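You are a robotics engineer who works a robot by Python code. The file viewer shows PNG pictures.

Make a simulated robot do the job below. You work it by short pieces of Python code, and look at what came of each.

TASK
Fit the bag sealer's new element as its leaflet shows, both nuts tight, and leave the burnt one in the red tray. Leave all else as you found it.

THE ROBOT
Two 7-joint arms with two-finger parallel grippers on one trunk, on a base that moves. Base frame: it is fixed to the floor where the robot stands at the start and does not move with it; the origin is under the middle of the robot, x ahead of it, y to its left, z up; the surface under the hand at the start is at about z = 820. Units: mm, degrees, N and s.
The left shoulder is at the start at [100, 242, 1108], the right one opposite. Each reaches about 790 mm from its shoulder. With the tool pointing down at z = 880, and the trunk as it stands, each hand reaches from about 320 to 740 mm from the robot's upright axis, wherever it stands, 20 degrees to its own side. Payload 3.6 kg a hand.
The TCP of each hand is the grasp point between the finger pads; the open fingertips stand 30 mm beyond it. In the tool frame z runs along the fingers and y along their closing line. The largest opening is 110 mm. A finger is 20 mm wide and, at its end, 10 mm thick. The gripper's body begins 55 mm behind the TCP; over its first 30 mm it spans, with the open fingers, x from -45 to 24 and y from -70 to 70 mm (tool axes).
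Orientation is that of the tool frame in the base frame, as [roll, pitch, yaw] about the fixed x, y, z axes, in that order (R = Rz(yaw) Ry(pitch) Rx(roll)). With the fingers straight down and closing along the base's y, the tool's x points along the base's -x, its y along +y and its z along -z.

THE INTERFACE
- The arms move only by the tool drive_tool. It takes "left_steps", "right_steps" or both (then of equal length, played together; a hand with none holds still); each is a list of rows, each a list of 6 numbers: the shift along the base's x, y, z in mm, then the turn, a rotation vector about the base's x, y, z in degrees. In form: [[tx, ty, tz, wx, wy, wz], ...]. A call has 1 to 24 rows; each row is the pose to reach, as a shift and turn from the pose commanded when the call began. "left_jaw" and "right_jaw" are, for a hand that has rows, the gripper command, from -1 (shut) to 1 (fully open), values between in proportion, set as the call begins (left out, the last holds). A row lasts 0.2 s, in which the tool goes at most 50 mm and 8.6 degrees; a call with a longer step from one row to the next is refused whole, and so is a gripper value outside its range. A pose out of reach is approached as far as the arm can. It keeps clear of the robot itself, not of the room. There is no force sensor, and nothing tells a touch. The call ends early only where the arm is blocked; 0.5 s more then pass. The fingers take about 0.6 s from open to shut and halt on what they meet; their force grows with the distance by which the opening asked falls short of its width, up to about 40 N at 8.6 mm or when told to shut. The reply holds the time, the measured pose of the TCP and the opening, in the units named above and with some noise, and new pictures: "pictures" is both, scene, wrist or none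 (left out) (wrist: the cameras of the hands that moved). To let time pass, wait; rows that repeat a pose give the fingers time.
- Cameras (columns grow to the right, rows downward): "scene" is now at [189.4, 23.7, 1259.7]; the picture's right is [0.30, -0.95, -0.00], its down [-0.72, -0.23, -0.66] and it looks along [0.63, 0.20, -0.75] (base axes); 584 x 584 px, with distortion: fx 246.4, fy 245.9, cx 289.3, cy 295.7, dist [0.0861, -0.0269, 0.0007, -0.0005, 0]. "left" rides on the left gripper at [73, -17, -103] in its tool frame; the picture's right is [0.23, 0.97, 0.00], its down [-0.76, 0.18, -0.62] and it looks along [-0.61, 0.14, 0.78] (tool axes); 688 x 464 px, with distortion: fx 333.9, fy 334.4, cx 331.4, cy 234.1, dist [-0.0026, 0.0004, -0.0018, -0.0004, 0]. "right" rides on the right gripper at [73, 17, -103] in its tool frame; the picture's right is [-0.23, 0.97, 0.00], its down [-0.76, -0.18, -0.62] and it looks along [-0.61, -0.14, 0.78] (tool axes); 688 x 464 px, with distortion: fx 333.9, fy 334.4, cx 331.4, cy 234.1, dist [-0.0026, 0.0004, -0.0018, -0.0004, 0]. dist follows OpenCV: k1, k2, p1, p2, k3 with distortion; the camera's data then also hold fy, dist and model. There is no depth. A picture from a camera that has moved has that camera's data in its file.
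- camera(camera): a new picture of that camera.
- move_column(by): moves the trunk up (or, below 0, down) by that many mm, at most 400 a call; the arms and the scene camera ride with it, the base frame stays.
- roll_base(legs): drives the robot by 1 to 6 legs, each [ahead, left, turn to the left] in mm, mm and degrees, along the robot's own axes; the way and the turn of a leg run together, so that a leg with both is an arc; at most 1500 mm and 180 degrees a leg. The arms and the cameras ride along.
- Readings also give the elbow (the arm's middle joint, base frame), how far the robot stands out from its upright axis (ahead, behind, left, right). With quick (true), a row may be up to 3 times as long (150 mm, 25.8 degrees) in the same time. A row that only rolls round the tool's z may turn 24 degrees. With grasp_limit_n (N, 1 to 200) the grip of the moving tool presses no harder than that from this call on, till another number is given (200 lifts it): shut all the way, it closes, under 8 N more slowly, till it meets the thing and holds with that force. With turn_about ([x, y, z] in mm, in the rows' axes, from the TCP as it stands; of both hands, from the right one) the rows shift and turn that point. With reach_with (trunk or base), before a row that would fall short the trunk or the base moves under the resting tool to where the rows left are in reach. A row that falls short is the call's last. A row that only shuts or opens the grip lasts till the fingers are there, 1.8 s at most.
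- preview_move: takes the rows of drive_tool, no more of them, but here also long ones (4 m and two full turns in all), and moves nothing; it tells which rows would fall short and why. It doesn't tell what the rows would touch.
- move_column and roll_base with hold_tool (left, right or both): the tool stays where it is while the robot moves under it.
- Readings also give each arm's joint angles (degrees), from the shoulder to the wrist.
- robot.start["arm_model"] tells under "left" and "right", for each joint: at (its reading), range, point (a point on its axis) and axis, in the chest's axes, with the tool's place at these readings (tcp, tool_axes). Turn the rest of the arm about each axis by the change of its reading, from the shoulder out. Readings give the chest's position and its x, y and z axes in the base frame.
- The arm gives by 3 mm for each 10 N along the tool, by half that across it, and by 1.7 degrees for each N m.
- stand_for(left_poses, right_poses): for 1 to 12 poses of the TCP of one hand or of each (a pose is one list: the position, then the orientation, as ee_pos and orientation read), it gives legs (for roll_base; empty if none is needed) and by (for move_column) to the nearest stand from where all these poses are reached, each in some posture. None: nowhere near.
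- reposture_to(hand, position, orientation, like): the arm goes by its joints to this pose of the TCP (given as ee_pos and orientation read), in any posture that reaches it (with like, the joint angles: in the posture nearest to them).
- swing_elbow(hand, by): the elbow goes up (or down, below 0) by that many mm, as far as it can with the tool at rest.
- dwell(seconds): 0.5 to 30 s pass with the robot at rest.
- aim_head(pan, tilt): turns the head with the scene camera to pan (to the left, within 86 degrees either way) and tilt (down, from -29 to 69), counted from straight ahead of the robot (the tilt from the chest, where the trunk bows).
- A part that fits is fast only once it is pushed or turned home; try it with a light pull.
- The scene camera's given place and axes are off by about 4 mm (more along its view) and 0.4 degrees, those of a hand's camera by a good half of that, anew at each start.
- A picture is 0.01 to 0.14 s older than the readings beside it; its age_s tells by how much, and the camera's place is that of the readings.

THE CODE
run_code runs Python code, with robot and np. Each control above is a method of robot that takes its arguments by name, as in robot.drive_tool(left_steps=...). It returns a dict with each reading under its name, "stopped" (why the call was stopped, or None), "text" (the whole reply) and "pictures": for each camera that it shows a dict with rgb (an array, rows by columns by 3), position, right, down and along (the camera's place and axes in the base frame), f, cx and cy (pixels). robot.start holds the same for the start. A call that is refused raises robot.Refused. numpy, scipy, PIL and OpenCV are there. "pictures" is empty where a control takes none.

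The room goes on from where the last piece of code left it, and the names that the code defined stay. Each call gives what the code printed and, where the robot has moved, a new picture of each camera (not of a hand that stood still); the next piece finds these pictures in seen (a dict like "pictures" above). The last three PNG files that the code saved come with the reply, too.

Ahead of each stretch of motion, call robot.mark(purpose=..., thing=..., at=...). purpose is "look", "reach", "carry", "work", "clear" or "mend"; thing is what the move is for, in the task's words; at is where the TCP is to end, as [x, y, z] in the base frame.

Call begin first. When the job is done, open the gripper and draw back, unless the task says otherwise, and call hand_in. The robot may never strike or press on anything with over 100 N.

Request:
begin()

```text
The code runs in /workdir/runs/start0.
t: 0.0
left_ee_pos: [379.4, 225.0, 995.6]
left_orientation: [-180.0, 0.1, -180.0]
left_opening: 110.0
left_joint angles: [111.0, 58.9, -81.2, 133.6, 145.9, -121.8, 118.0]
left_elbow: [288.1, 496.0, 1138.3]
right_ee_pos: [405.8, -74.3, 1058.9]
right_orientation: [179.9, -0.1, 180.0]
right_opening: 109.9
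right_joint angles: [129.5, 27.6, -91.9, 114.3, -99.4, 109.3, -128.9]
right_elbow: [358.8, -359.1, 1236.7]
trunk travel left (down, up): [-225.0, 538.0]
robot x, y, heading: [-1.6, 0.3, -0.1]
stands out: [464.0, 270.0, 559.0, 417.0]
chest position: [80.6, -0.8, 1110.2]
chest axes: [[0.9747, 0.0, -0.2234], [0.0, 1.0, -0.0001], [0.2234, 0.0001, 0.9747]]
head pan, tilt: [17.4, 48.8]
at 0 s; pictures: scene, right, left
```

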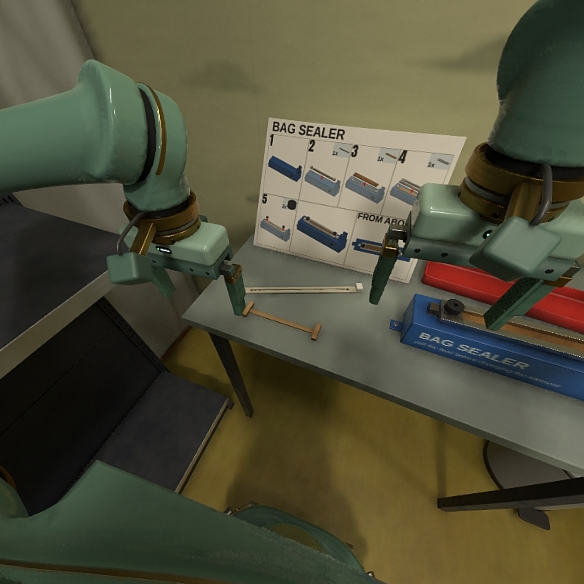

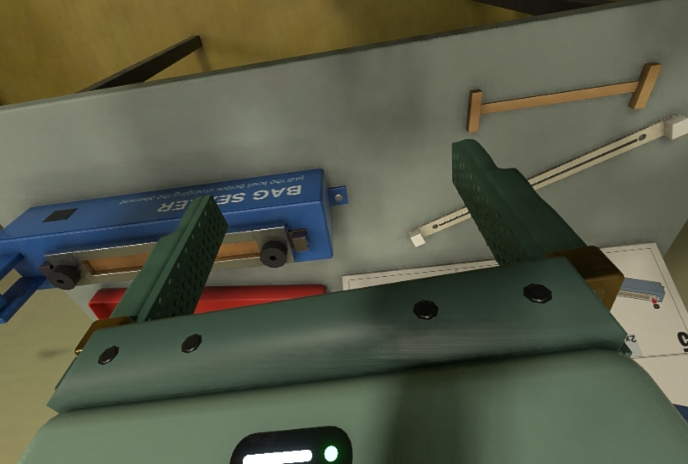

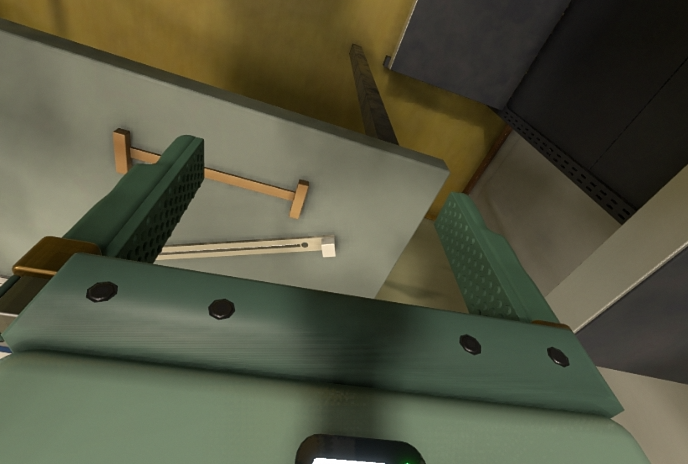

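```python
from PIL import Image
import cv2
print(robot.start.keys())
print({k:v for k,v in robot.start.items() if k not in('pictures','text')})
P=robot.start['pictures']
for k in P: print(k,{a:b for a,b in P[k].items() if a!='rgb'})
def crop(p,box,s,name):
    im=Image.fromarray(p['rgb'] if isinstance(p,dict) else p).crop(box)
    im=im.resize((int(im.width*s),int(im.height*s)),Image.LANCZOS); im.save(name)
crop(P['scene'],(240,100,480,300),5,'a.png')
crop(P['right'],(0,130,360,330),4,'b.png')
```

```text
dict_keys(['stopped', 'text', 't', 'left_ee_pos', 'left_orientation', 'left_opening', 'left_joint angles', 'left_elbow', 'right_ee_pos', 'right_orientation', 'right_opening', 'right_joint angles', 'right_elbow', 'trunk travel left (down, up)', 'robot x, y, heading', 'stands out', 'chest position', 'chest axes', 'head pan, tilt', 'pictures', 'arm_model'])
{'stopped': None, 't': 0.0, 'left_ee_pos': [379.4, 225.0, 995.6], 'left_orientation': [-180.0, 0.1, -180.0], 'left_opening': 110.0, 'left_joint angles': [111.0, 58.9, -81.2, 133.6, 145.9, -121.8, 118.0], 'left_elbow': [288.1, 496.0, 1138.3], 'right_ee_pos': [405.8, -74.3, 1058.9], 'right_orientation': [179.9, -0.1, 180.0], 'right_opening': 109.9, 'right_joint angles': [129.5, 27.6, -91.9, 114.3, -99.4, 109.3, -128.9], 'right_elbow': [358.8, -359.1, 1236.7], 'trunk travel left (down, up)': [-225.0, 538.0], 'robot x, y, heading': [-1.6, 0.3, -0.1], 'stands out': [464.0, 270.0, 559.0, 417.0], 'chest position': [80.6, -0.8, 1110.2], 'chest axes': [[0.9747, 0.0, -0.2234], [0.0, 1.0, -0.0001], [0.2234, 0.0001, 0.9747]], 'head pan, tilt': [17.4, 48.8], 'arm_model': {'left': {'at': [110.97, 58.91, -81.21, 133.64, 145.89, -121.77, 118.05], 'range': [[-66.0, 170.0], [-23.0, 147.0], [-147.0, 147.0], [2.0, 144.0], [-164.0, 164.0],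 [-164.0, 164.0], [-172.0, 172.0]], 'point': [[19.3, 173.6, 0.2], [19.3, 241.6, 0.2], [64.4, 321.8, 17.5], [191.1, 493.9, 70.9], [234.5, 413.2, 101.8], [273.6, 225.2, 140.0], [285.9, 225.1, 86.3]], 'axis': [[0.0, -1.0, -0.0001], [-0.3584, -0.0001, 0.9336], [-0.482, -0.8564, -0.1851], [0.4763, -0.0788, -0.8757], [-0.1995, 0.9603, -0.1949], [-0.8571, 0.4069, 0.3159], [-0.224, 0.0007, 0.9746]], 'slides': [False, False, False, False, False, False, False], 'tcp': [316.1, 225.0, -45.2], 'tool_axes': [[-0.9746, -0.0008, -0.224], [-0.0006, 1.0, -0.0008], [0.224, -0.0007, -0.9746]]}, 'right': {'at': [129.51, 27.55, -91.95, 114.26, -99.39, 109.32, -128.94], 'range': [[-66.0, 170.0], [-23.0, 147.0], [-147.0, 147.0], [2.0, 144.0], [-164.0, 164.0], [-164.0, 164.0], [-172.0, 172.0]], 'point': [[19.3, -173.8, 0.1], [19.3, -241.8, 0.1], [83.3, -285.1, 53.0], [243.7, -360.3, 184.0], [272.2, -270.0, 203.4], [284.7, -74.6, 205.9], [297.0, -74.6, 152.3]], 'axis': [[0.0, -1.0, -0.0001], [0.6366, 0.0001, -0.7712], [0.6837, -0.4626, 0.5644], [-0.6241, 0.0301, 0.7807], [0.0638, 0.9979, 0.0126], [-0.5452, 0.5441, -0.6377], [0.223, 0.0002, -0.9748]], 'slides': [False, False, False, False, False, False, False], 'tcp': [327.1, -74.6, 20.7], 'tool_axes': [[-0.9748, -0.0003, -0.223], [-0.0004, 1.0, 0.0001], [0.223, 0.0002, -0.9748]]}}}
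scene {'position': array([ 189.4,   23.7, 1259.7]), 'right': array([ 2.991e-01, -9.542e-01, -1.000e-04]), 'down': array([-0.718 , -0.225 , -0.6586]), 'along': array([ 0.6285,  0.1971, -0.7525]), 'f': 246.4, 'cx': 289.3, 'cy': 295.7, 'fy': 245.9, 'dist': array([ 0.0861, -0.0269,  0.0007, -0.0005,  0.    ]), 'model': 'radial', 'age_s': 0.033}
right {'position': array([ 333.2,  -58.3, 1161.2]), 'right': array([ 2.260e-01,  9.741e-01, -4.000e-04]), 'down': array([ 0.763 , -0.1767,  0.6218]), 'along': array([ 0.6056, -0.1409, -0.7832]), 'f': 333.9, 'cx': 331.4, 'cy': 234.1, 'fy': 334.4, 'dist': array([-0.0026,  0.0004, -0.0018, -0.0004,  0.    ]), 'model': 'radial', 'age_s': 0.038}
left {'position': array([ 306.4,  207.4, 1099.7]), 'right': array([-2.280e-01,  9.737e-01, -2.000e-04]), 'down': array([0.7613, 0.1784, 0.6234]), 'along': array([ 0.6071,  0.142 , -0.7819]), 'f': 333.9, 'cx': 331.4, 'cy': 234.1, 'fy': 334.4, 'dist': array([-0.0026,  0.0004, -0.0018, -0.0004,  0.    ]), 'model': 'radial', 'age_s': 0.043}
at 0 s; pictures: a.png, b.png
```

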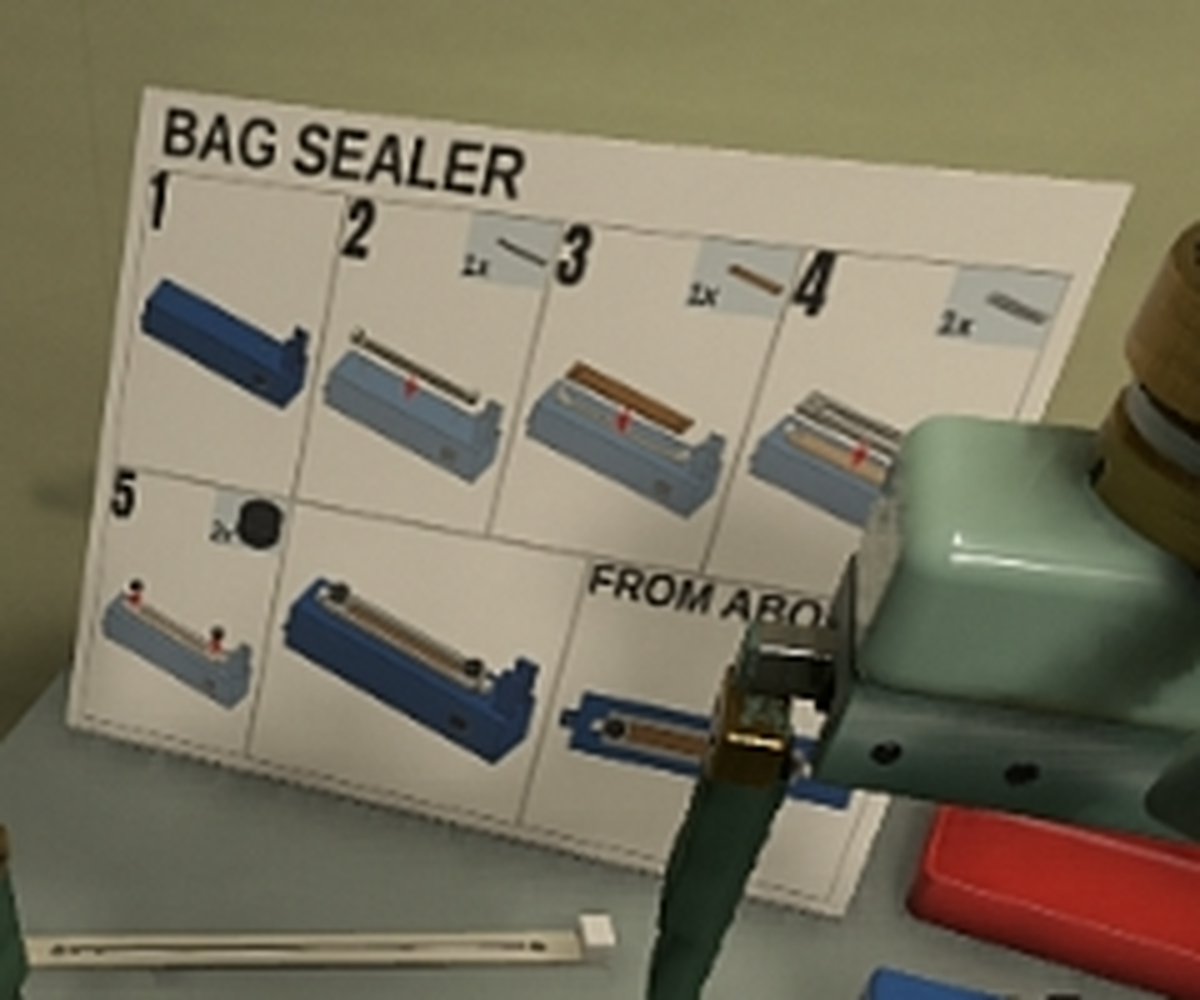

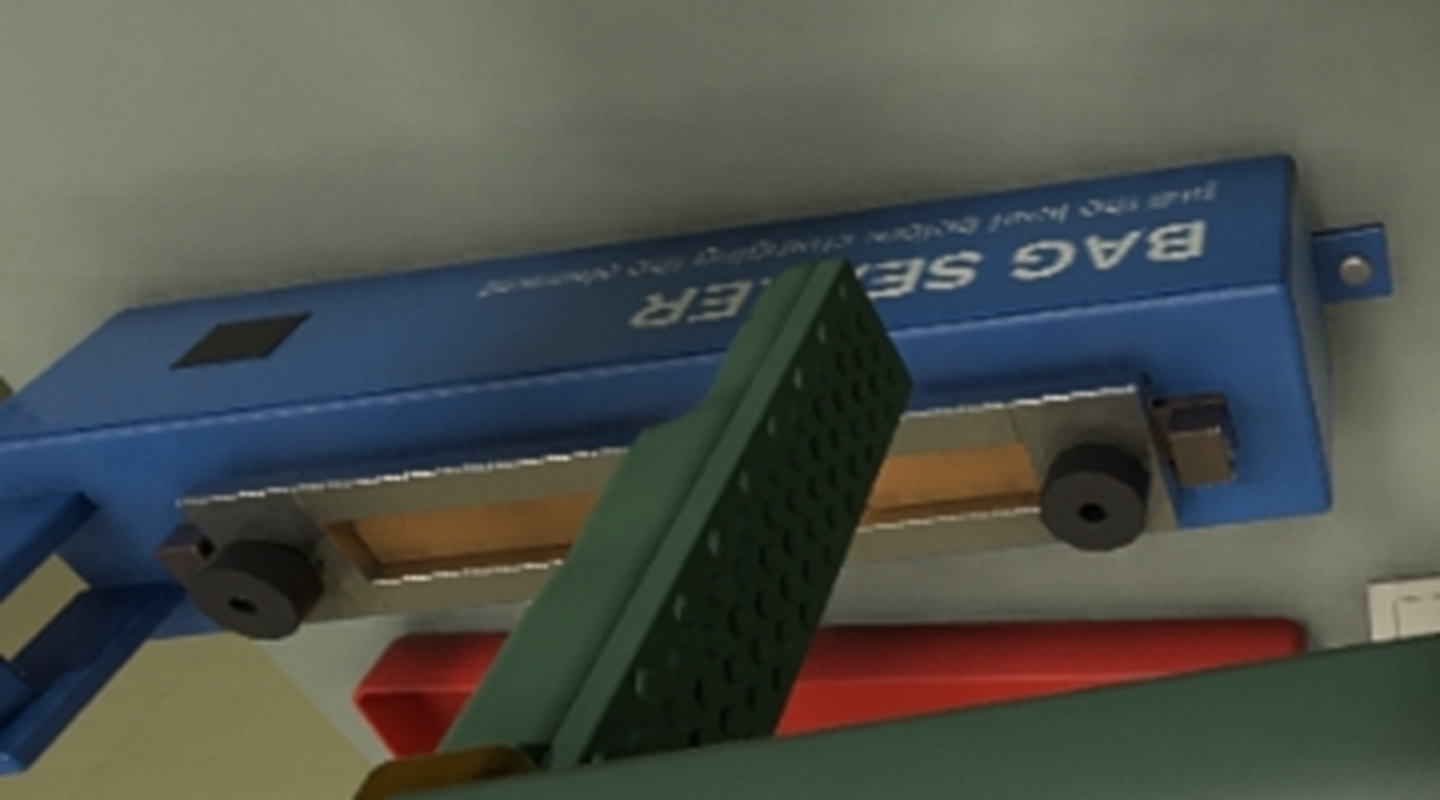

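```python
from scipy.spatial.transform import Rotation as Rot
def K(p): return np.array([[p['f'],0,p['cx']],[0,p.get('fy',p['f']),p['cy']],[0,0,1.]])
def Rm(p): return np.stack([p['right'],p['down'],p['along']],1)
def ray(p,u,v):
    x=cv2.undistortPoints(np.array([[[u,v]]],float),K(p),np.array(p['dist'],float))[0,0]
    d=Rm(p)@np.array([x[0],x[1],1]); return d/np.linalg.norm(d)
def onz(p,u,v,z):
    d=ray(p,u,v); o=np.array(p['position']); return o+d*(z-o[2])/d[2]
def proj(p,X):
    X=np.atleast_2d(np.array(X,float)); Xc=(X-p['position'])@Rm(p)
    return cv2.projectPoints(Xc,np.zeros(3),np.zeros(3),K(p),np.array(p['dist'],float))[0][:,0]
def tri(obs):
    A=np.zeros((3,3));b=np.zeros(3)
    for p,u,v in obs:
        d=ray(p,u,v);M=np.eye(3)-np.outer(d,d);A+=M;b+=M@p['position']
    X=np.linalg.solve(A,b)
    return X,[np.round(proj(p,X)[0]-[u,v],1) for p,u,v in obs]
np.set_printoptions(precision=1,suppress=True)
robot.mark(purpose="look",thing="bag sealer",at=[405.8,-74.3,1058.9])
r=robot.aim_head(pan=-25,tilt=45)
S1=r['pictures']['scene']
crop(S1,(0,0,584,584),2,'a.png')
print(r['text'])
```

```text
t: 1.5
left_ee_pos: [379.3, 224.8, 995.9]
left_orientation: [-179.9, 0.1, -180.0]
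left_opening: 110.0
left_joint angles: [111.0, 58.9, -81.2, 133.6, 146.0, -121.8, 118.1]
left_elbow: [288.1, 496.0, 1138.3]
right_ee_pos: [406.1, -74.2, 1059.0]
right_orientation: [179.9, -0.1, 180.0]
right_opening: 109.9
right_joint angles: [129.5, 27.5, -92.0, 114.2, -99.4, 109.3, -129.0]
right_elbow: [359.5, -361.6, 1237.3]
trunk travel left (down, up): [-225.0, 538.0]
robot x, y, heading: [-1.6, 0.3, -0.1]
stands out: [465.0, 270.0, 559.0, 417.0]
chest position: [80.5, -0.8, 1110.2]
chest axes: [[0.9747, 0.0, -0.2234], [0.0, 1.0, -0.0001], [0.2234, 0.0001, 0.9747]]
head pan, tilt: [-25.0, 45.0]
at 1 s; pictures: scene, a.png
```

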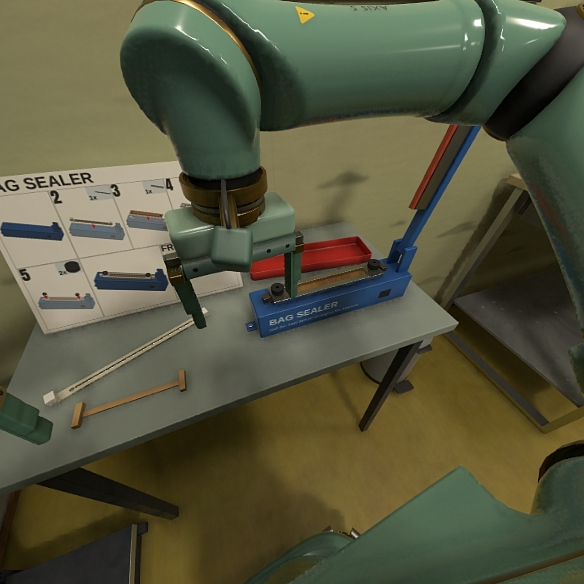

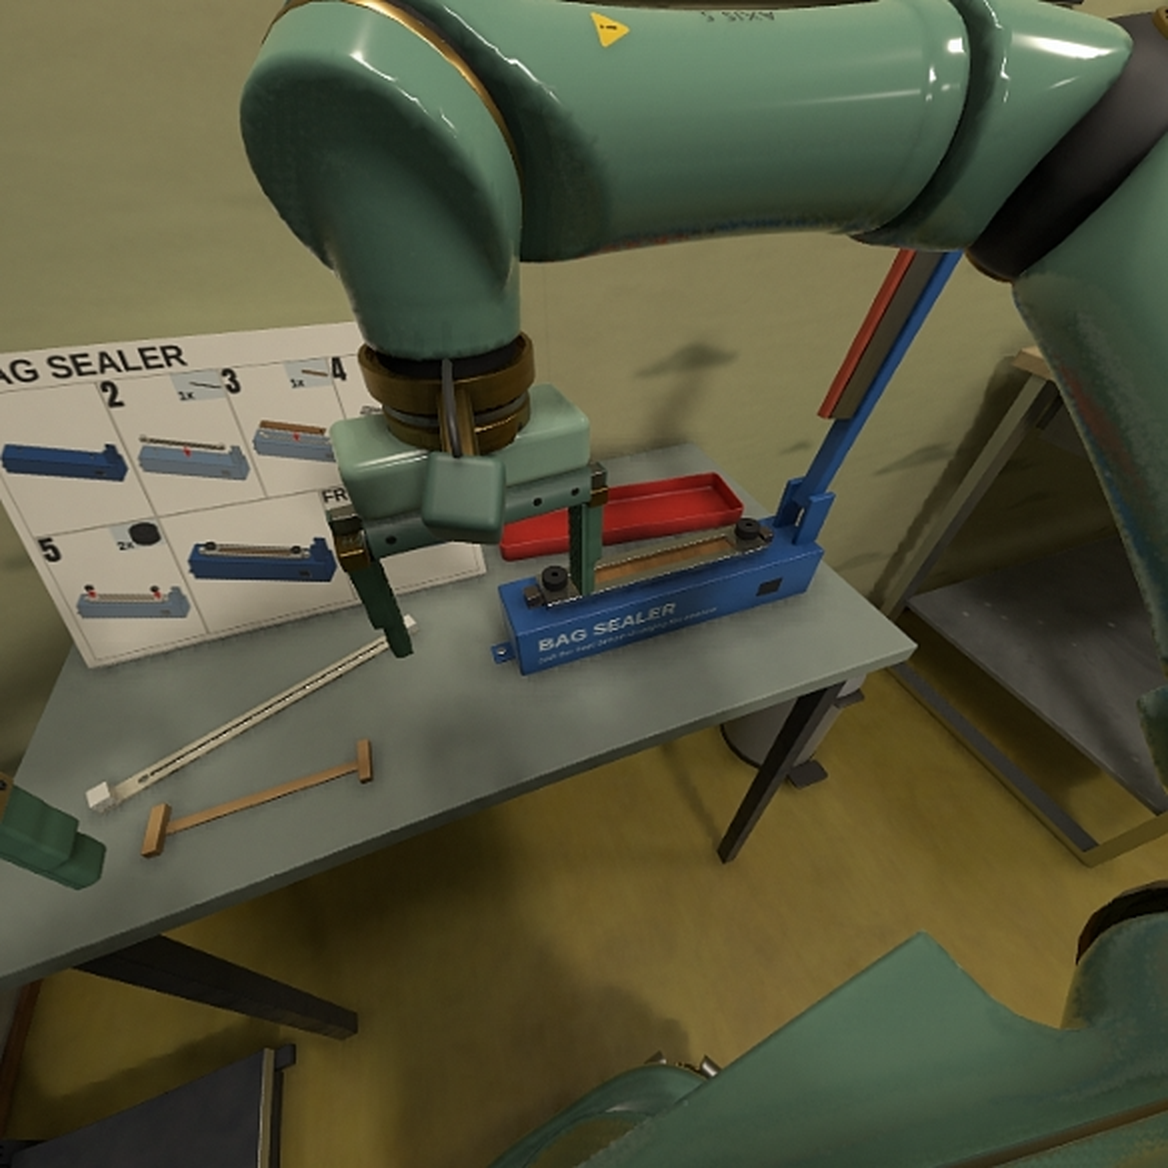

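```python
S0=P['scene'];R0=P['right'];L0=P['left']
crop(S1,(230,220,430,350),7,'a.png')
crop(R0,(390,40,688,270),5,'b.png')
crop(L0,(90,110,360,280),5,'c.png')
```

```text
at 1 s; pictures: a.png, b.png, c.png
```

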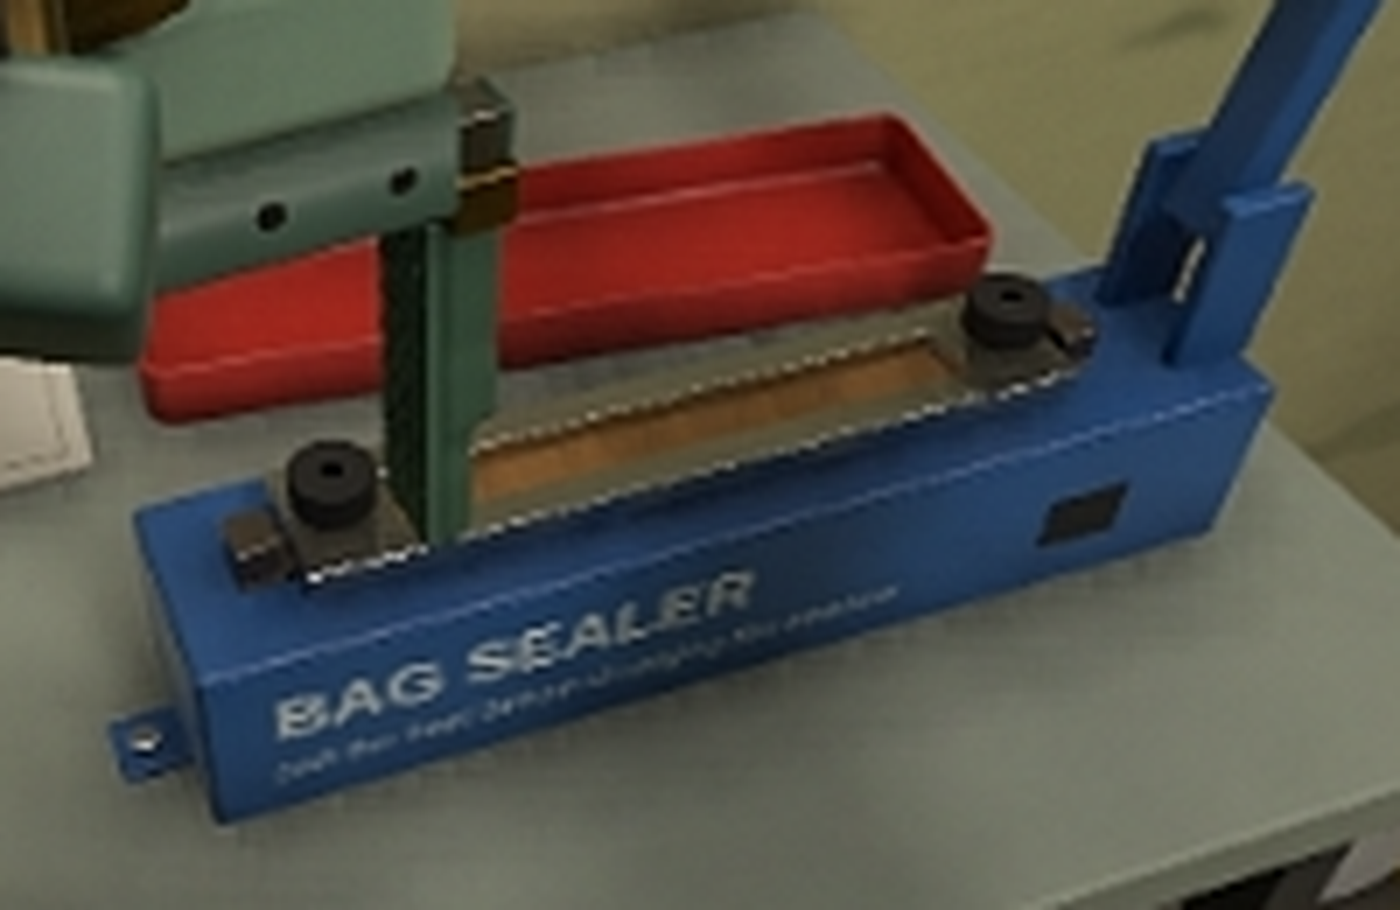

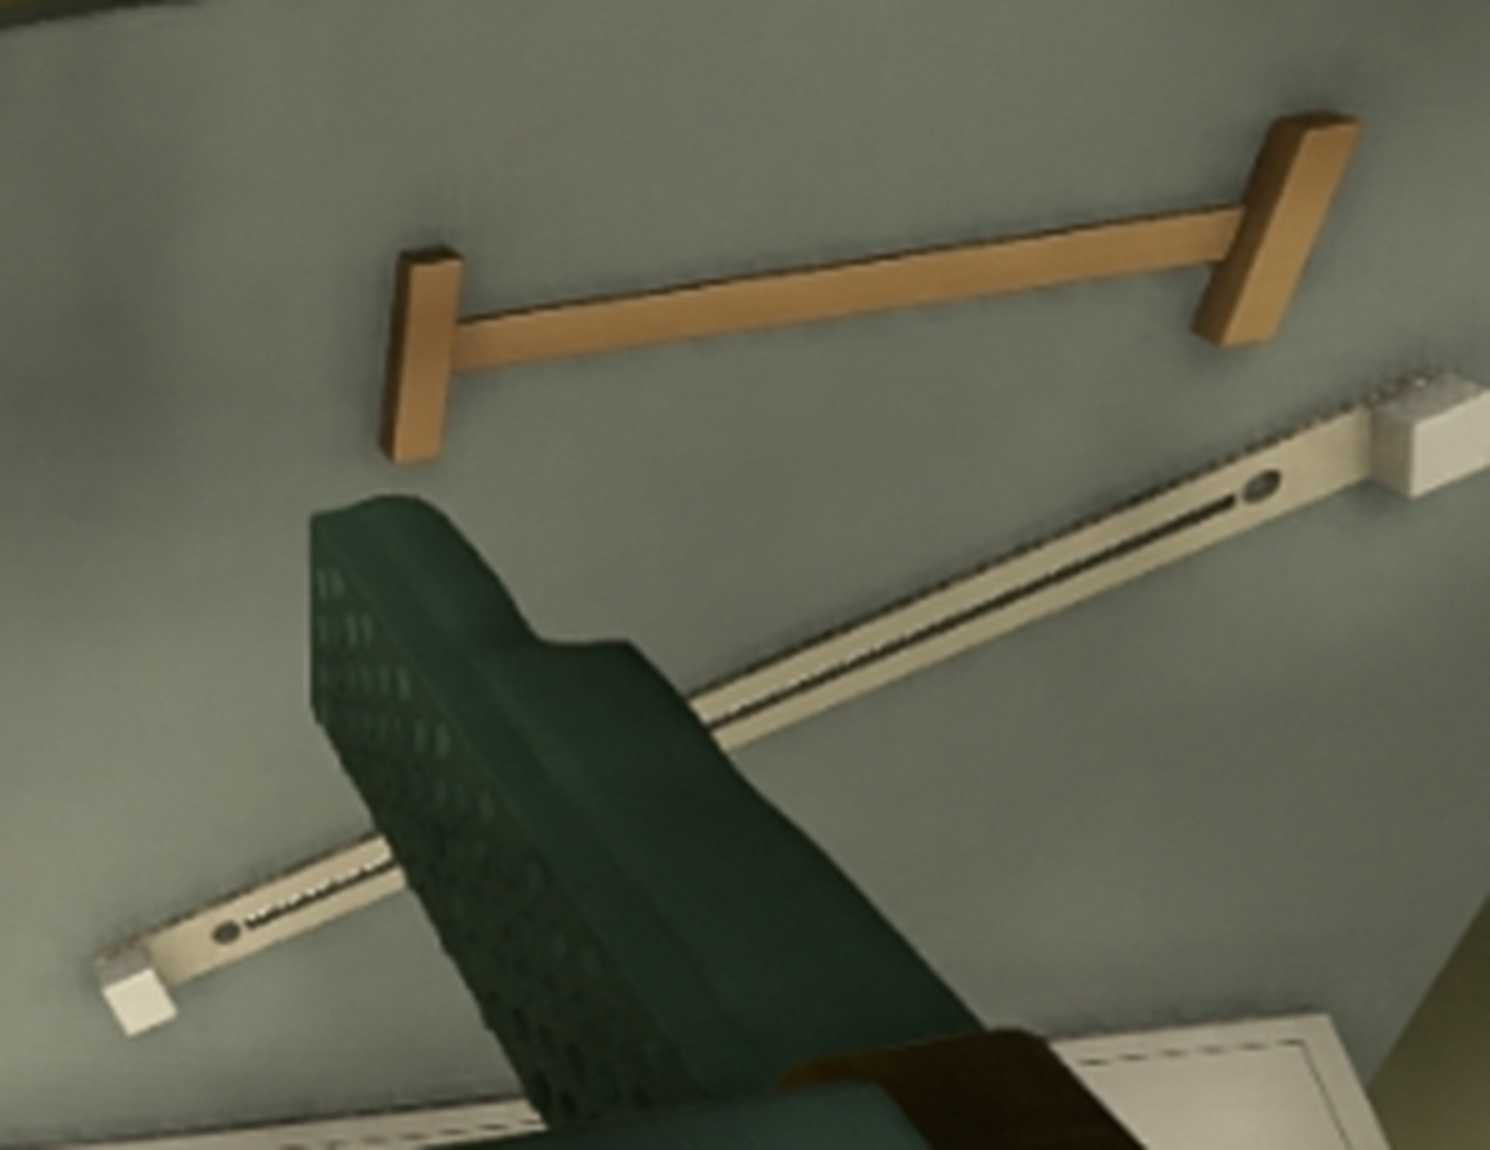

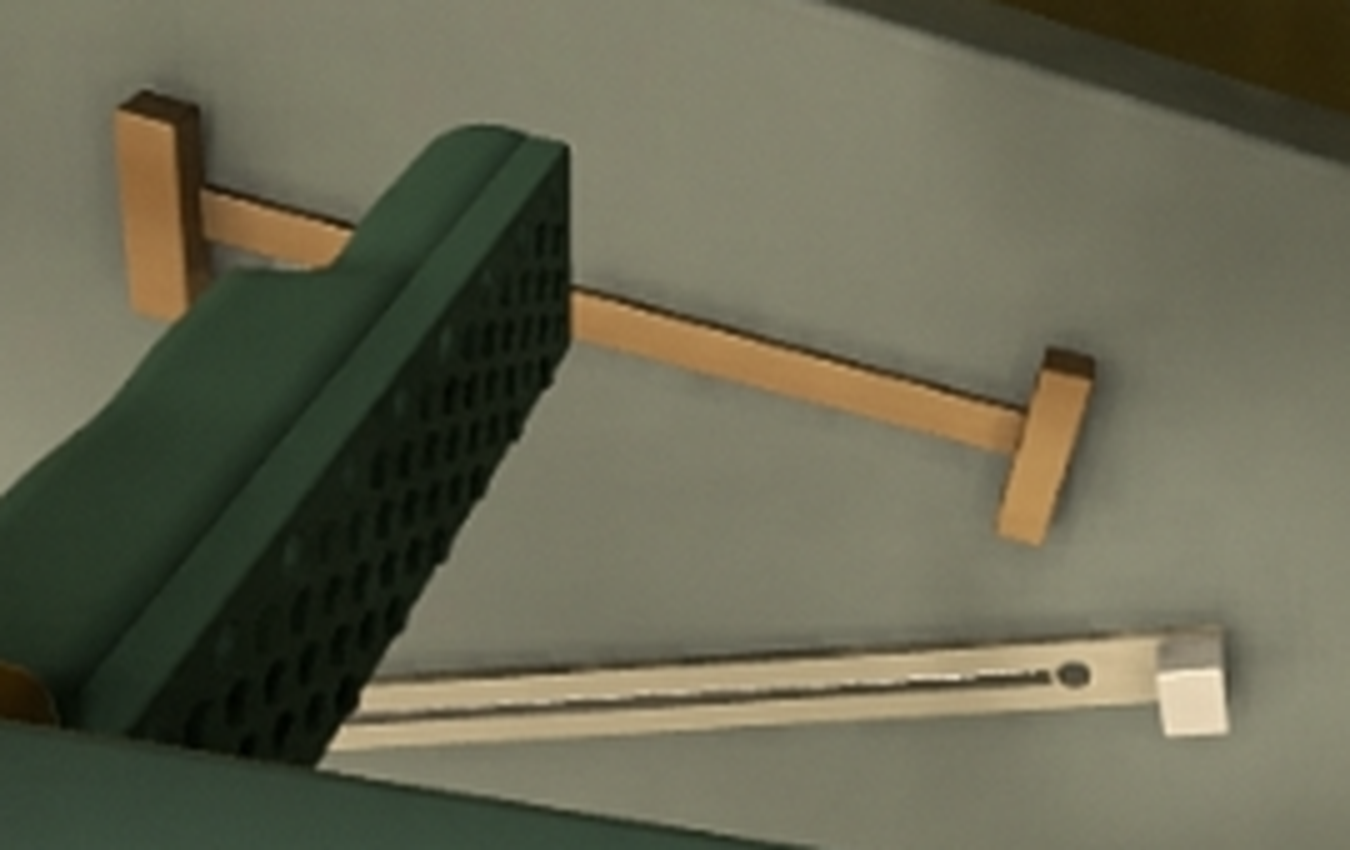

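```python
def a1(x,y): return (S1,230+x/7-.5,220+y/7-.5)
def rb(x,y): return (R0,390+x/5-.5,40+y/5-.5)
def lc(x,y): return (L0,90+x/5-.5,110+y/5-.5)
def r1(x,y): return (R0,x/4-.5,130+y/4-.5)
print('nutL',tri([a1(331,468),r1(1092,512)]))
print('nutR',tri([a1(1010,296),r1(241,603)]))
print('screw',tri([a1(146,741),r1(1354,270)]))
print('body FL top',tri([a1(205,685),r1(1283,287)]))
print('body FL bot',tri([a1(222,825),r1(1290,155)]))
print('body BL top',tri([a1(136,515),r1(1330,510)]))
print('body FR bot',tri([a1(1210,530),r1(127,310)]))
print('frame FL',tri([a1(308,578),r1(1140,387)]))
print('frame FR',tri([a1(1068,373),r1(180,500)]))
print('hole L',tri([rb(1261,486),lc(1073,675)]))
for n,o in dict(holeL=rb(1261,486),holeL2=lc(1073,675),holeR=rb(226,932)).items(): print(n,onz(*o,822))
print('rest',tri([rb(1360,122),lc(1094,378)]),tri([rb(1275,343),lc(1042,545)]),tri([rb(410,265),lc(117,110)]))
print('blk',tri([rb(1412,496),lc(1165,737)]),tri([rb(1410,422),lc(1160,672)]))
for n,o in dict(FL=a1(143,380),FR=a1(993,238),BR=a1(893,115)).items(): print('tray',n,onz(*o,842),onz(*o,845))
print('tray',tri([a1(993,238),r1(357,693)]),tri([a1(165,423),r1(1298,622)]))
crop(S1,(0,280,240,450),6,'a.png')
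crop(S0,(225,260,385,360),8,'b.png')
```

```text
nutL (array([ 545.9, -171.3,  908.7]), [array([-0.5,  0.7]), array([-1.4,  1.2])])
nutR (array([ 529.1, -412.9,  905.9]), [array([-0.1,  0.9]), array([-0.8,  1.8])])
screw (array([ 546.8, -101.6,  814.3]), [array([-0.8,  0.2]), array([-1.5,  0.1])])
body FL top (array([ 509.5, -113.4,  876.5]), [array([-1.2,  0.4]), array([-2.5,  0.4])])
body FL bot (array([ 505.7, -112.1,  812.9]), [array([-1. ,  0.3]), array([-2.1,  0.2])])
body BL top (array([ 588.6, -119. ,  873.7]), [array([-0.8,  0.2]), array([-1.7,  0.2])])
body FR bot (array([ 485.3, -502.7,  795.6]), [array([-0.3,  1. ]), array([-1.3,  1.8])])
frame FL (array([ 520.4, -152.1,  893.7]), [array([-0.7,  0.6]), array([-1.7,  0.9])])
frame FR (array([ 500.1, -417.1,  893.2]), [array([-0.1,  0.7]), array([-0.7,  1.4])])
hole L (array([544.8, 232.3, 819.1]), [array([0.2, 0.4]), array([-0. , -0.4])])
holeL [542.5 229.4 822. ]
holeL2 [542.9 232.1 822. ]
holeR [612.3  11.8 822. ]
rest (array([469. , 222.9, 822.7]), [array([-0.1, -0.4]), array([0. , 0.4])]) (array([508.6, 219.7, 824.5]), [array([-0.2, -0.4]), array([0. , 0.4])]) (array([454.7,  51.9, 824.4]), [array([-0.1, -0.1]), array([0. , 0.2])])
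blk (array([547.3, 253.8, 830.8]), [array([0.3, 0.6]), array([-0. , -0.6])]) (array([531.2, 249.2, 828.8]), [array([0.3, 0.6]), array([-0. , -0.6])])
tray FL [ 689.9 -153.7  842. ] [ 686.3 -152.9  845. ]
tray FR [ 627.3 -501.6  842. ] [ 624.2 -498.3  845. ]
tray BR [ 722.9 -520.9  842. ] [ 719.1 -517.5  845. ]
tray (array([ 650.7, -527.1,  816.9]), [array([-0. ,  0.6]), array([-0.4,  1.2])]) (array([ 714.6, -162.5,  795.4]), [array([-1.1,  0.5]), array([-2.1,  0.6])])
at 1 s; pictures: a.png, b.png
```

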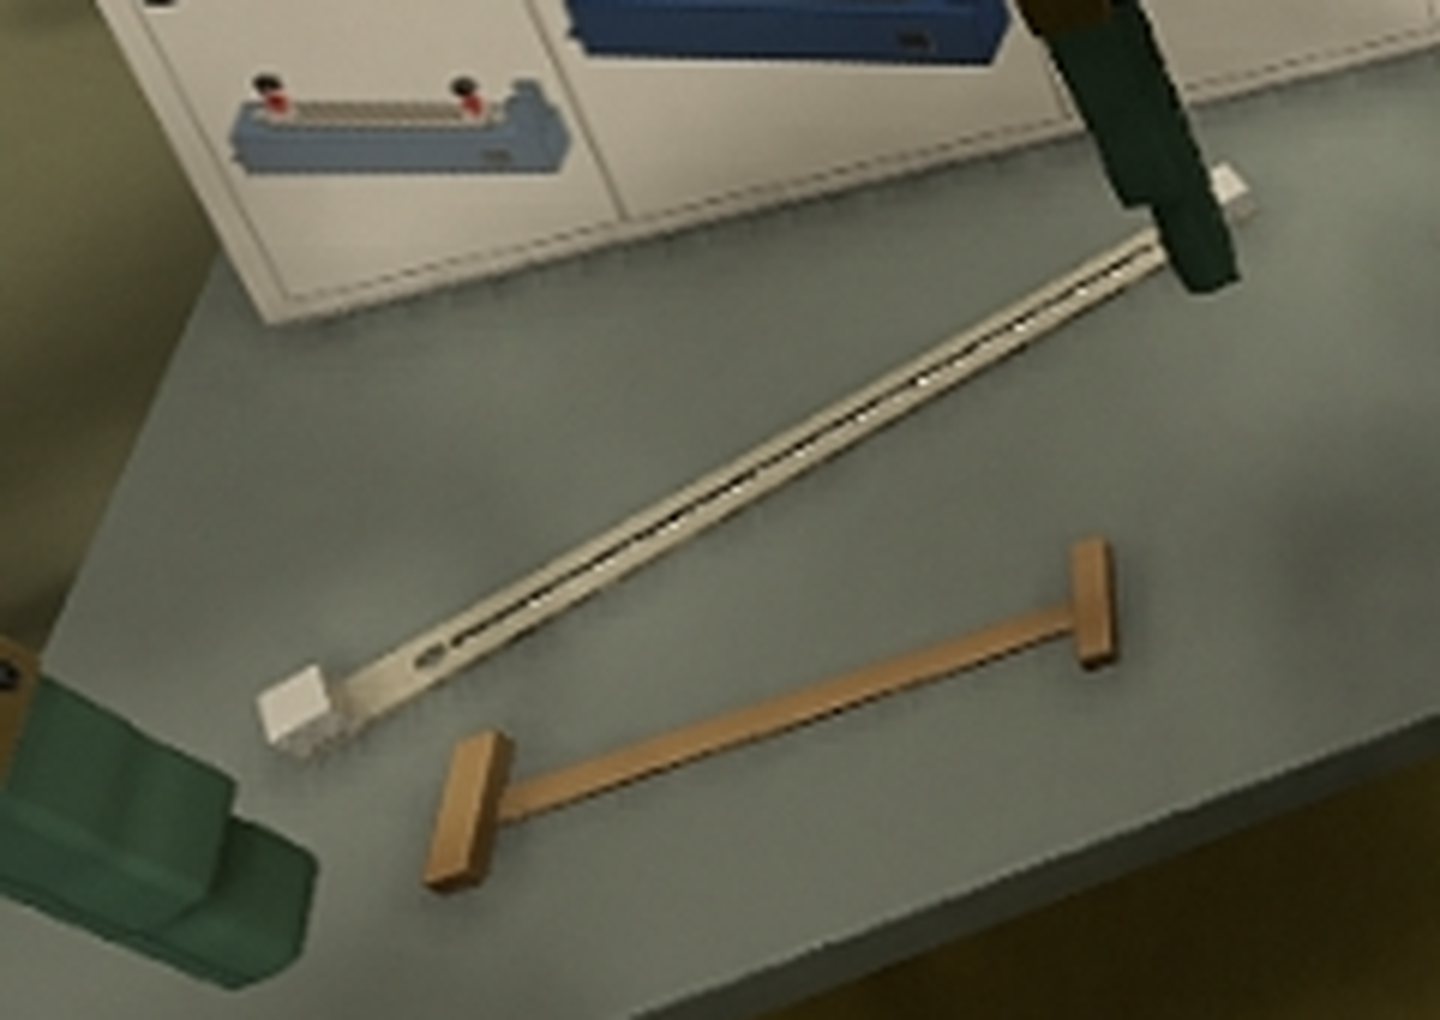

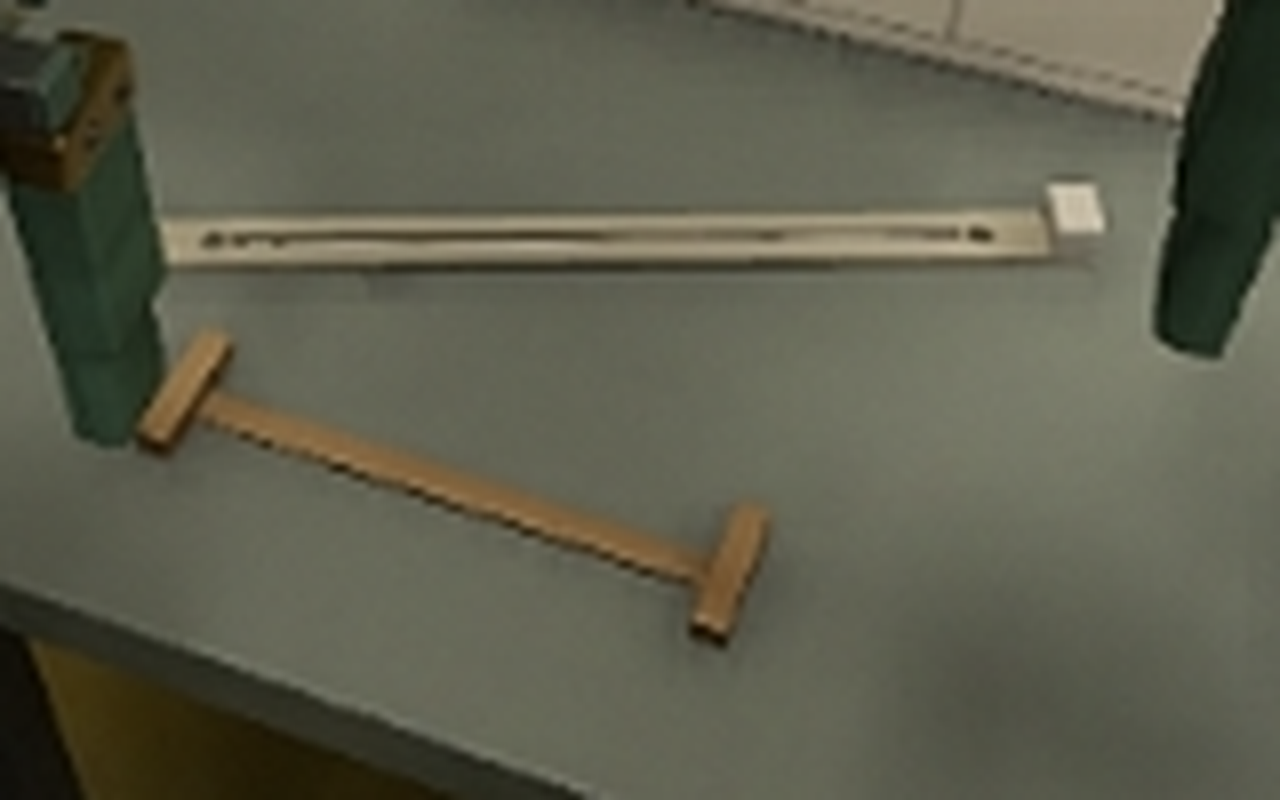

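```python
zt=816
for n,o in dict(FLb_s=a1(222,825),FLb_r=r1(1290,155),FRb_s=a1(1210,530),FRb_r=r1(127,310),scr_s=a1(146,741),scr_r=r1(1354,270)).items(): print(n,onz(*o,zt))
for z in (905,910,915):
    print(z,[onz(*o,z) for o in (a1(331,468),r1(1092,512),a1(1010,296),r1(241,603))])
print('table',[onz(S1,*q,zt) for q in ((457.5,323),(347,222),(0,487),(200,408))],[onz(S0,*q,zt) for q in ((182,316),(400,396),(583,462))],onz(L0,448,168,zt))
def onplane(p,u,v,X0,n):
    d=ray(p,u,v);o=np.array(p['position']);return o+d*((np.array(X0)-o)@n)/(d@n)
A=np.array([540,-168,910.]);B=np.array([522,-400,910.]);ax=(B-A)/np.linalg.norm(B-A);nn=np.array([-ax[1],ax[0],0])
for n,q in dict(padbot=(411,208),padtop=(451,125),armbot=(402,249),armtop=(475,127),cheek=(405,250),cheek2=(416,247),cheekb=(397,272)).items():
    X=onplane(S1,*q,A-nn*8,nn);print(n,X,(X-B)@ax)
print('leaflet',onz(S1,44,333,zt),onz(S1,243,287,zt),onz(S0,253.5,244.5,zt),onz(S0,409,283,zt))
print(tri([(S1,44,333),(S0,253.5,244.5)]))
print('tray',onz(*a1(165,423),zt),onz(*r1(1298,622),zt),onz(*a1(975,280),zt),onz(*r1(405,635),zt))
crop(S1,(370,100,520,300),6,'a.png')
```

```text
FLb_s [ 503.3 -113.9  816. ]
FLb_r [ 504.4 -109.2  816. ]
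FRb_s [ 474.8 -485.6  816. ]
FRb_r [ 474.9 -474.2  816. ]
scr_s [ 545.1 -103.   816. ]
scr_r [546.1 -99.6 816. ]
905 [array([ 551.1, -174.6,  905. ]), array([ 547.7, -170.9,  905. ]), array([ 532.5, -416.2,  905. ]), array([ 527.5, -411.2,  905. ])]
910 [array([ 546.1, -172.6,  910. ]), array([ 543.5, -168.7,  910. ]), array([ 527.7, -410.9,  910. ]), array([ 523.7, -404.3,  910. ])]
915 [array([ 541.1, -170.7,  915. ]), array([ 539.3, -166.5,  915. ]), array([ 523. , -405.6,  915. ]), array([ 519.9, -397.4,  915. ])]
table [array([ 355.6, -531.3,  816. ]), array([ 848.4, -573.6,  816. ]), array([423.4, 300.3, 816. ]), array([409.9,  32.9, 816. ])] [array([432.8, 347.3, 816. ]), array([ 397. , -111.9,  816. ]), array([ 382.5, -359.8,  816. ])] [424.6 347.5 816. ]
padbot [ 510.5 -444.8 1039.4] 45.52098900901267
padtop [ 509.2 -461.1 1168.5] 61.93091100843752
armbot [ 509.  -463.6  941. ] 64.45169088275127
armtop [ 505.2 -513.5 1161.1] 114.45994509151899
cheek [ 508.3 -473.7  935.8] 74.51670167541864
cheek2 [ 506.  -502.9  936.5] 103.86635937650698
cheekb [ 508.  -476.9  870.5] 77.71437442250316
leaflet [714.  296.3 816. ] [ 676.3 -126.8  816. ] [718.1 298.5 816. ] [ 687.9 -128.7  816. ]
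(array([720.5, 300.1, 812.2]), [array([-0.4, -0.6]), array([-0. ,  0.5])])
tray [ 692.1 -160.4  816. ] [ 692.6 -153.3  816. ] [ 632.9 -504.4  816. ] [ 623.8 -485.4  816. ]
at 1 s; pictures: a.png
```

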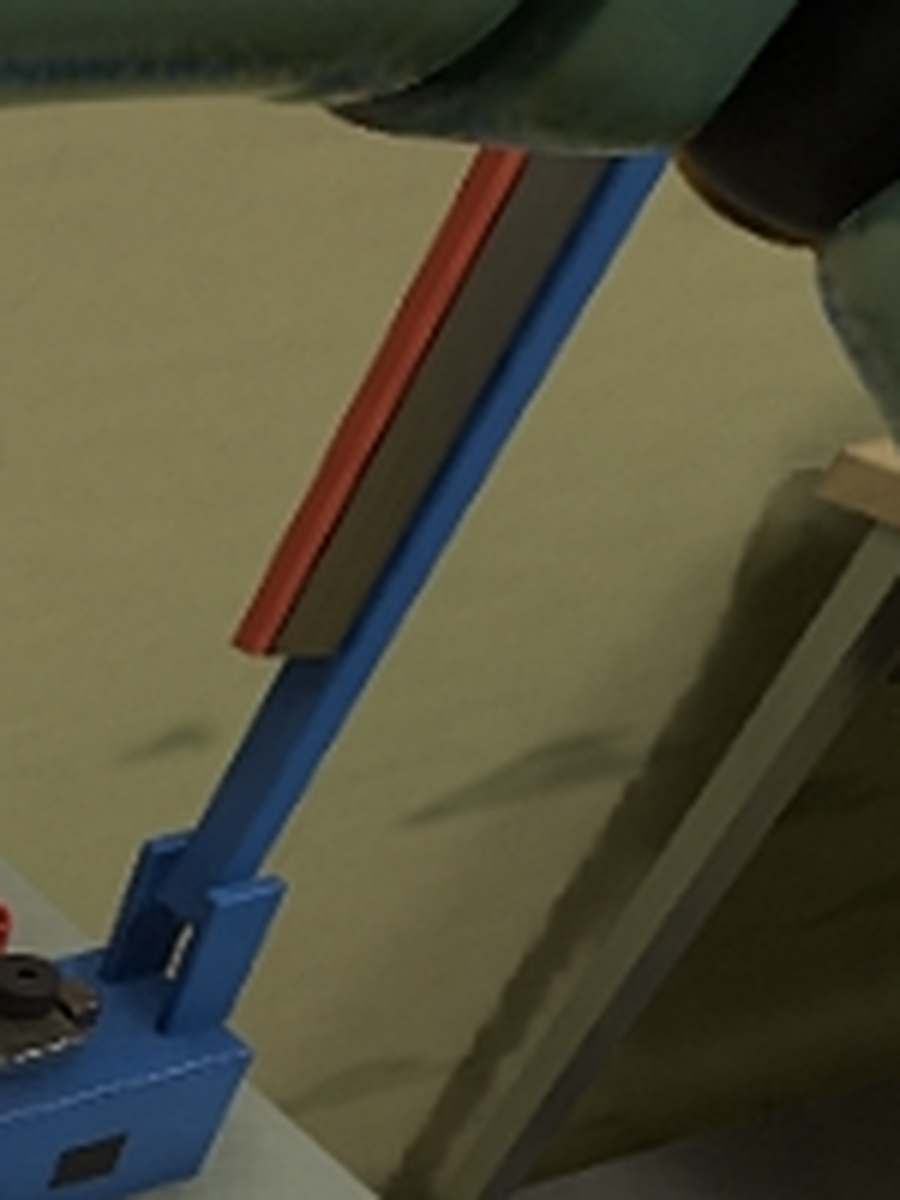

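```python
poses=[[540,-168,930,180,0,90],[522,-400,930,180,0,90],[700,-330,860,180,0,80],[480,140,850,180,0,86],[578,122,847,180,0,107],[578,122,960,180,0,107],[700,-330,960,180,0,80]]
print(robot.stand_for(right_poses=poses)['text'])
print([m for m in dir(robot) if not m.startswith('_')])
```

```text
legs: [[150.0, 75.0, 0.0]]
by: 0.0
['Refused', 'start']
at 1 s; pictures: scene
```

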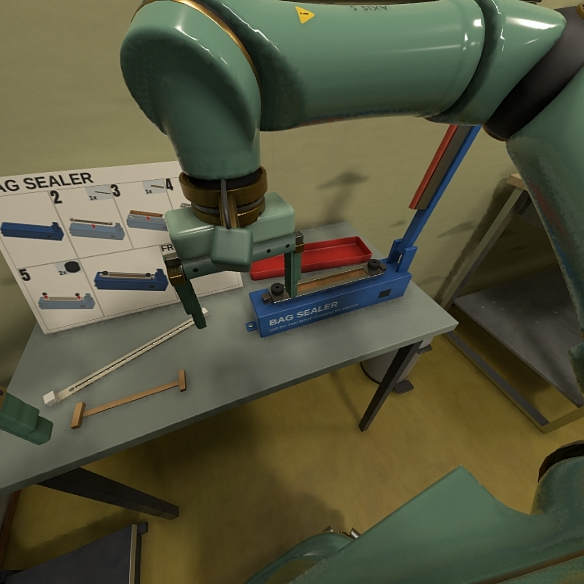

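```python
print(tri([(S0,231,402),(L0,389,68)]), tri([(S0,166,372),(L0,503,108)]))
print(onz(S0,250,416,0),onz(L0,356,46,0))
for z in (700,800,900,1000): print(z,onz(S0,0,365,z),onz(S0,112,282,z),onz(S0,0,342,z))
AM=robot.start['arm_model']
def fk(side,q,rd,full=False):
    m=AM[side];T=np.eye(4);pts=[]
    for i in range(7):
        a=np.array(m['axis'][i]);a/=np.linalg.norm(a);p=np.array(m['point'][i])
        pts.append((T@np.r_[p,1])[:3])
        Rr=Rot.from_rotvec(a*np.radians(q[i]-m['at'][i])).as_matrix();Ti=np.eye(4);Ti[:3,:3]=Rr;Ti[:3,3]=p-Rr@p
        T=T@Ti
    C=np.array(rd['chest axes']).T;c=np.array(rd['chest position'])
    tcp=C@(T@np.r_[m['tcp'],1])[:3]+c;Rt=C@T[:3,:3]@np.array(m['tool_axes']).T
    return (tcp,Rt,[C@p+c for p in pts]) if full else (tcp,Rt)
print(fk('right',r['right_joint angles'],r,True))
crop(S0,(0,0,584,584),2,'a.png')
```

```text
(array([514.2, 442.6, -70.5]), [array([-0.7,  0.6]), array([-1.1,  1.1])]) (array([522.9, 792.6,  46.4]), [array([-2.6,  0.4]), array([-4.2,  1.1])])
[470.  304.8   0. ] [464.8 317.8   0. ]
700 [256.4 741.2 700. ] [548.3 704.4 700. ] [301.2 802.1 700. ]
800 [244.4 613.  800. ] [484.2 582.8 800. ] [281.2 663.  800. ]
900 [232.4 484.8 900. ] [420.1 461.2 900. ] [261.2 523.9 900. ]
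1000 [ 220.5  356.6 1000. ] [ 355.9  339.5 1000. ] [ 241.3  384.9 1000. ]
(array([ 404.2,  -75.2, 1057.1]), array([[-1., -0., -0.],
       [-0.,  1., -0.],
       [ 0., -0., -1.]]), [array([  99.3, -174.6, 1106. ]), array([  99.3, -242.6, 1106. ]), array([ 173.6, -285.8, 1143.3]), array([ 359.3, -360.8, 1235.1]), array([ 391.4, -270.5, 1247.6]), array([ 404.3,  -75.1, 1247.1]), array([ 404.3,  -75.2, 1192.1])])
at 1 s; pictures: a.png
```

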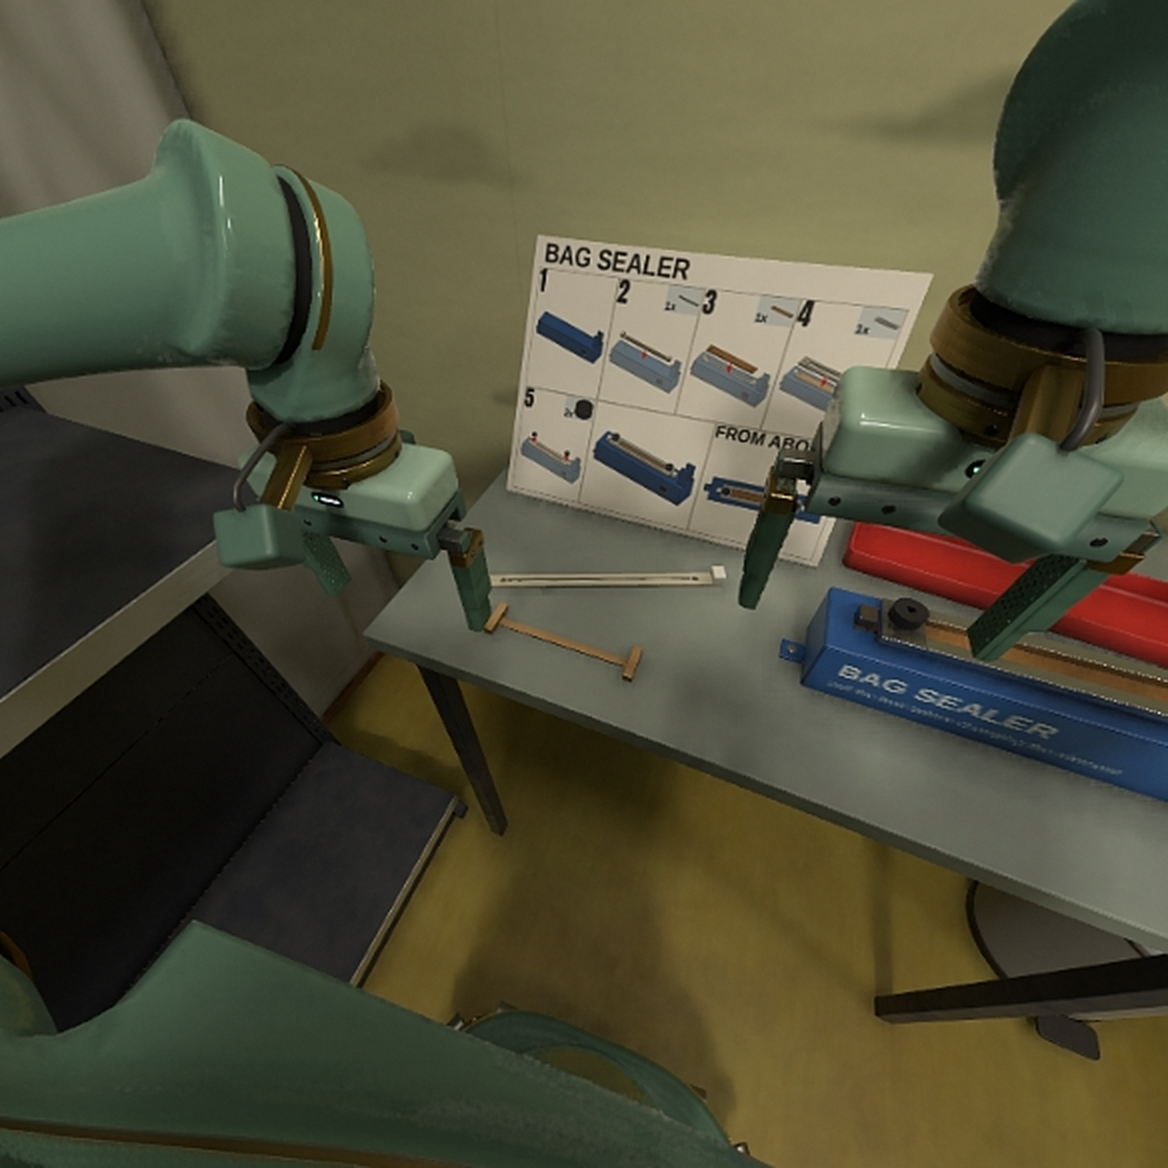

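```python
robot.mark(purpose="reach",thing="bag sealer",at=[460,32,1059])
r=robot.roll_base(legs=[[50,15,12]])
print(r['text'])
S2=r['pictures']['scene']
crop(S2,(0,0,584,584),2,'a.png')
```

```text
t: 3.1
left_ee_pos: [371.9, 322.2, 996.4]
left_orientation: [-179.9, 0.0, -167.7]
left_opening: 110.0
left_joint angles: [111.0, 58.9, -81.2, 133.6, 146.0, -121.8, 118.1]
left_elbow: [218.1, 564.9, 1136.1]
right_ee_pos: [460.2, 35.2, 1057.8]
right_orientation: [-179.9, -0.1, -167.7]
right_opening: 109.9
right_joint angles: [129.5, 27.5, -92.0, 114.2, -99.4, 109.3, -129.0]
right_elbow: [476.3, -253.5, 1237.6]
trunk travel left (down, up): [-225.0, 538.0]
robot x, y, heading: [48.9, 23.4, 12.0]
stands out: [465.0, 319.0, 559.0, 417.0]
chest position: [127.3, 38.9, 1112.1]
chest axes: [[0.9526, 0.206, -0.2237], [-0.2115, 0.9774, -0.0004], [0.2186, 0.0476, 0.9747]]
head pan, tilt: [-25.0, 45.0]
at 3 s; pictures: scene, right, left, a.png
```

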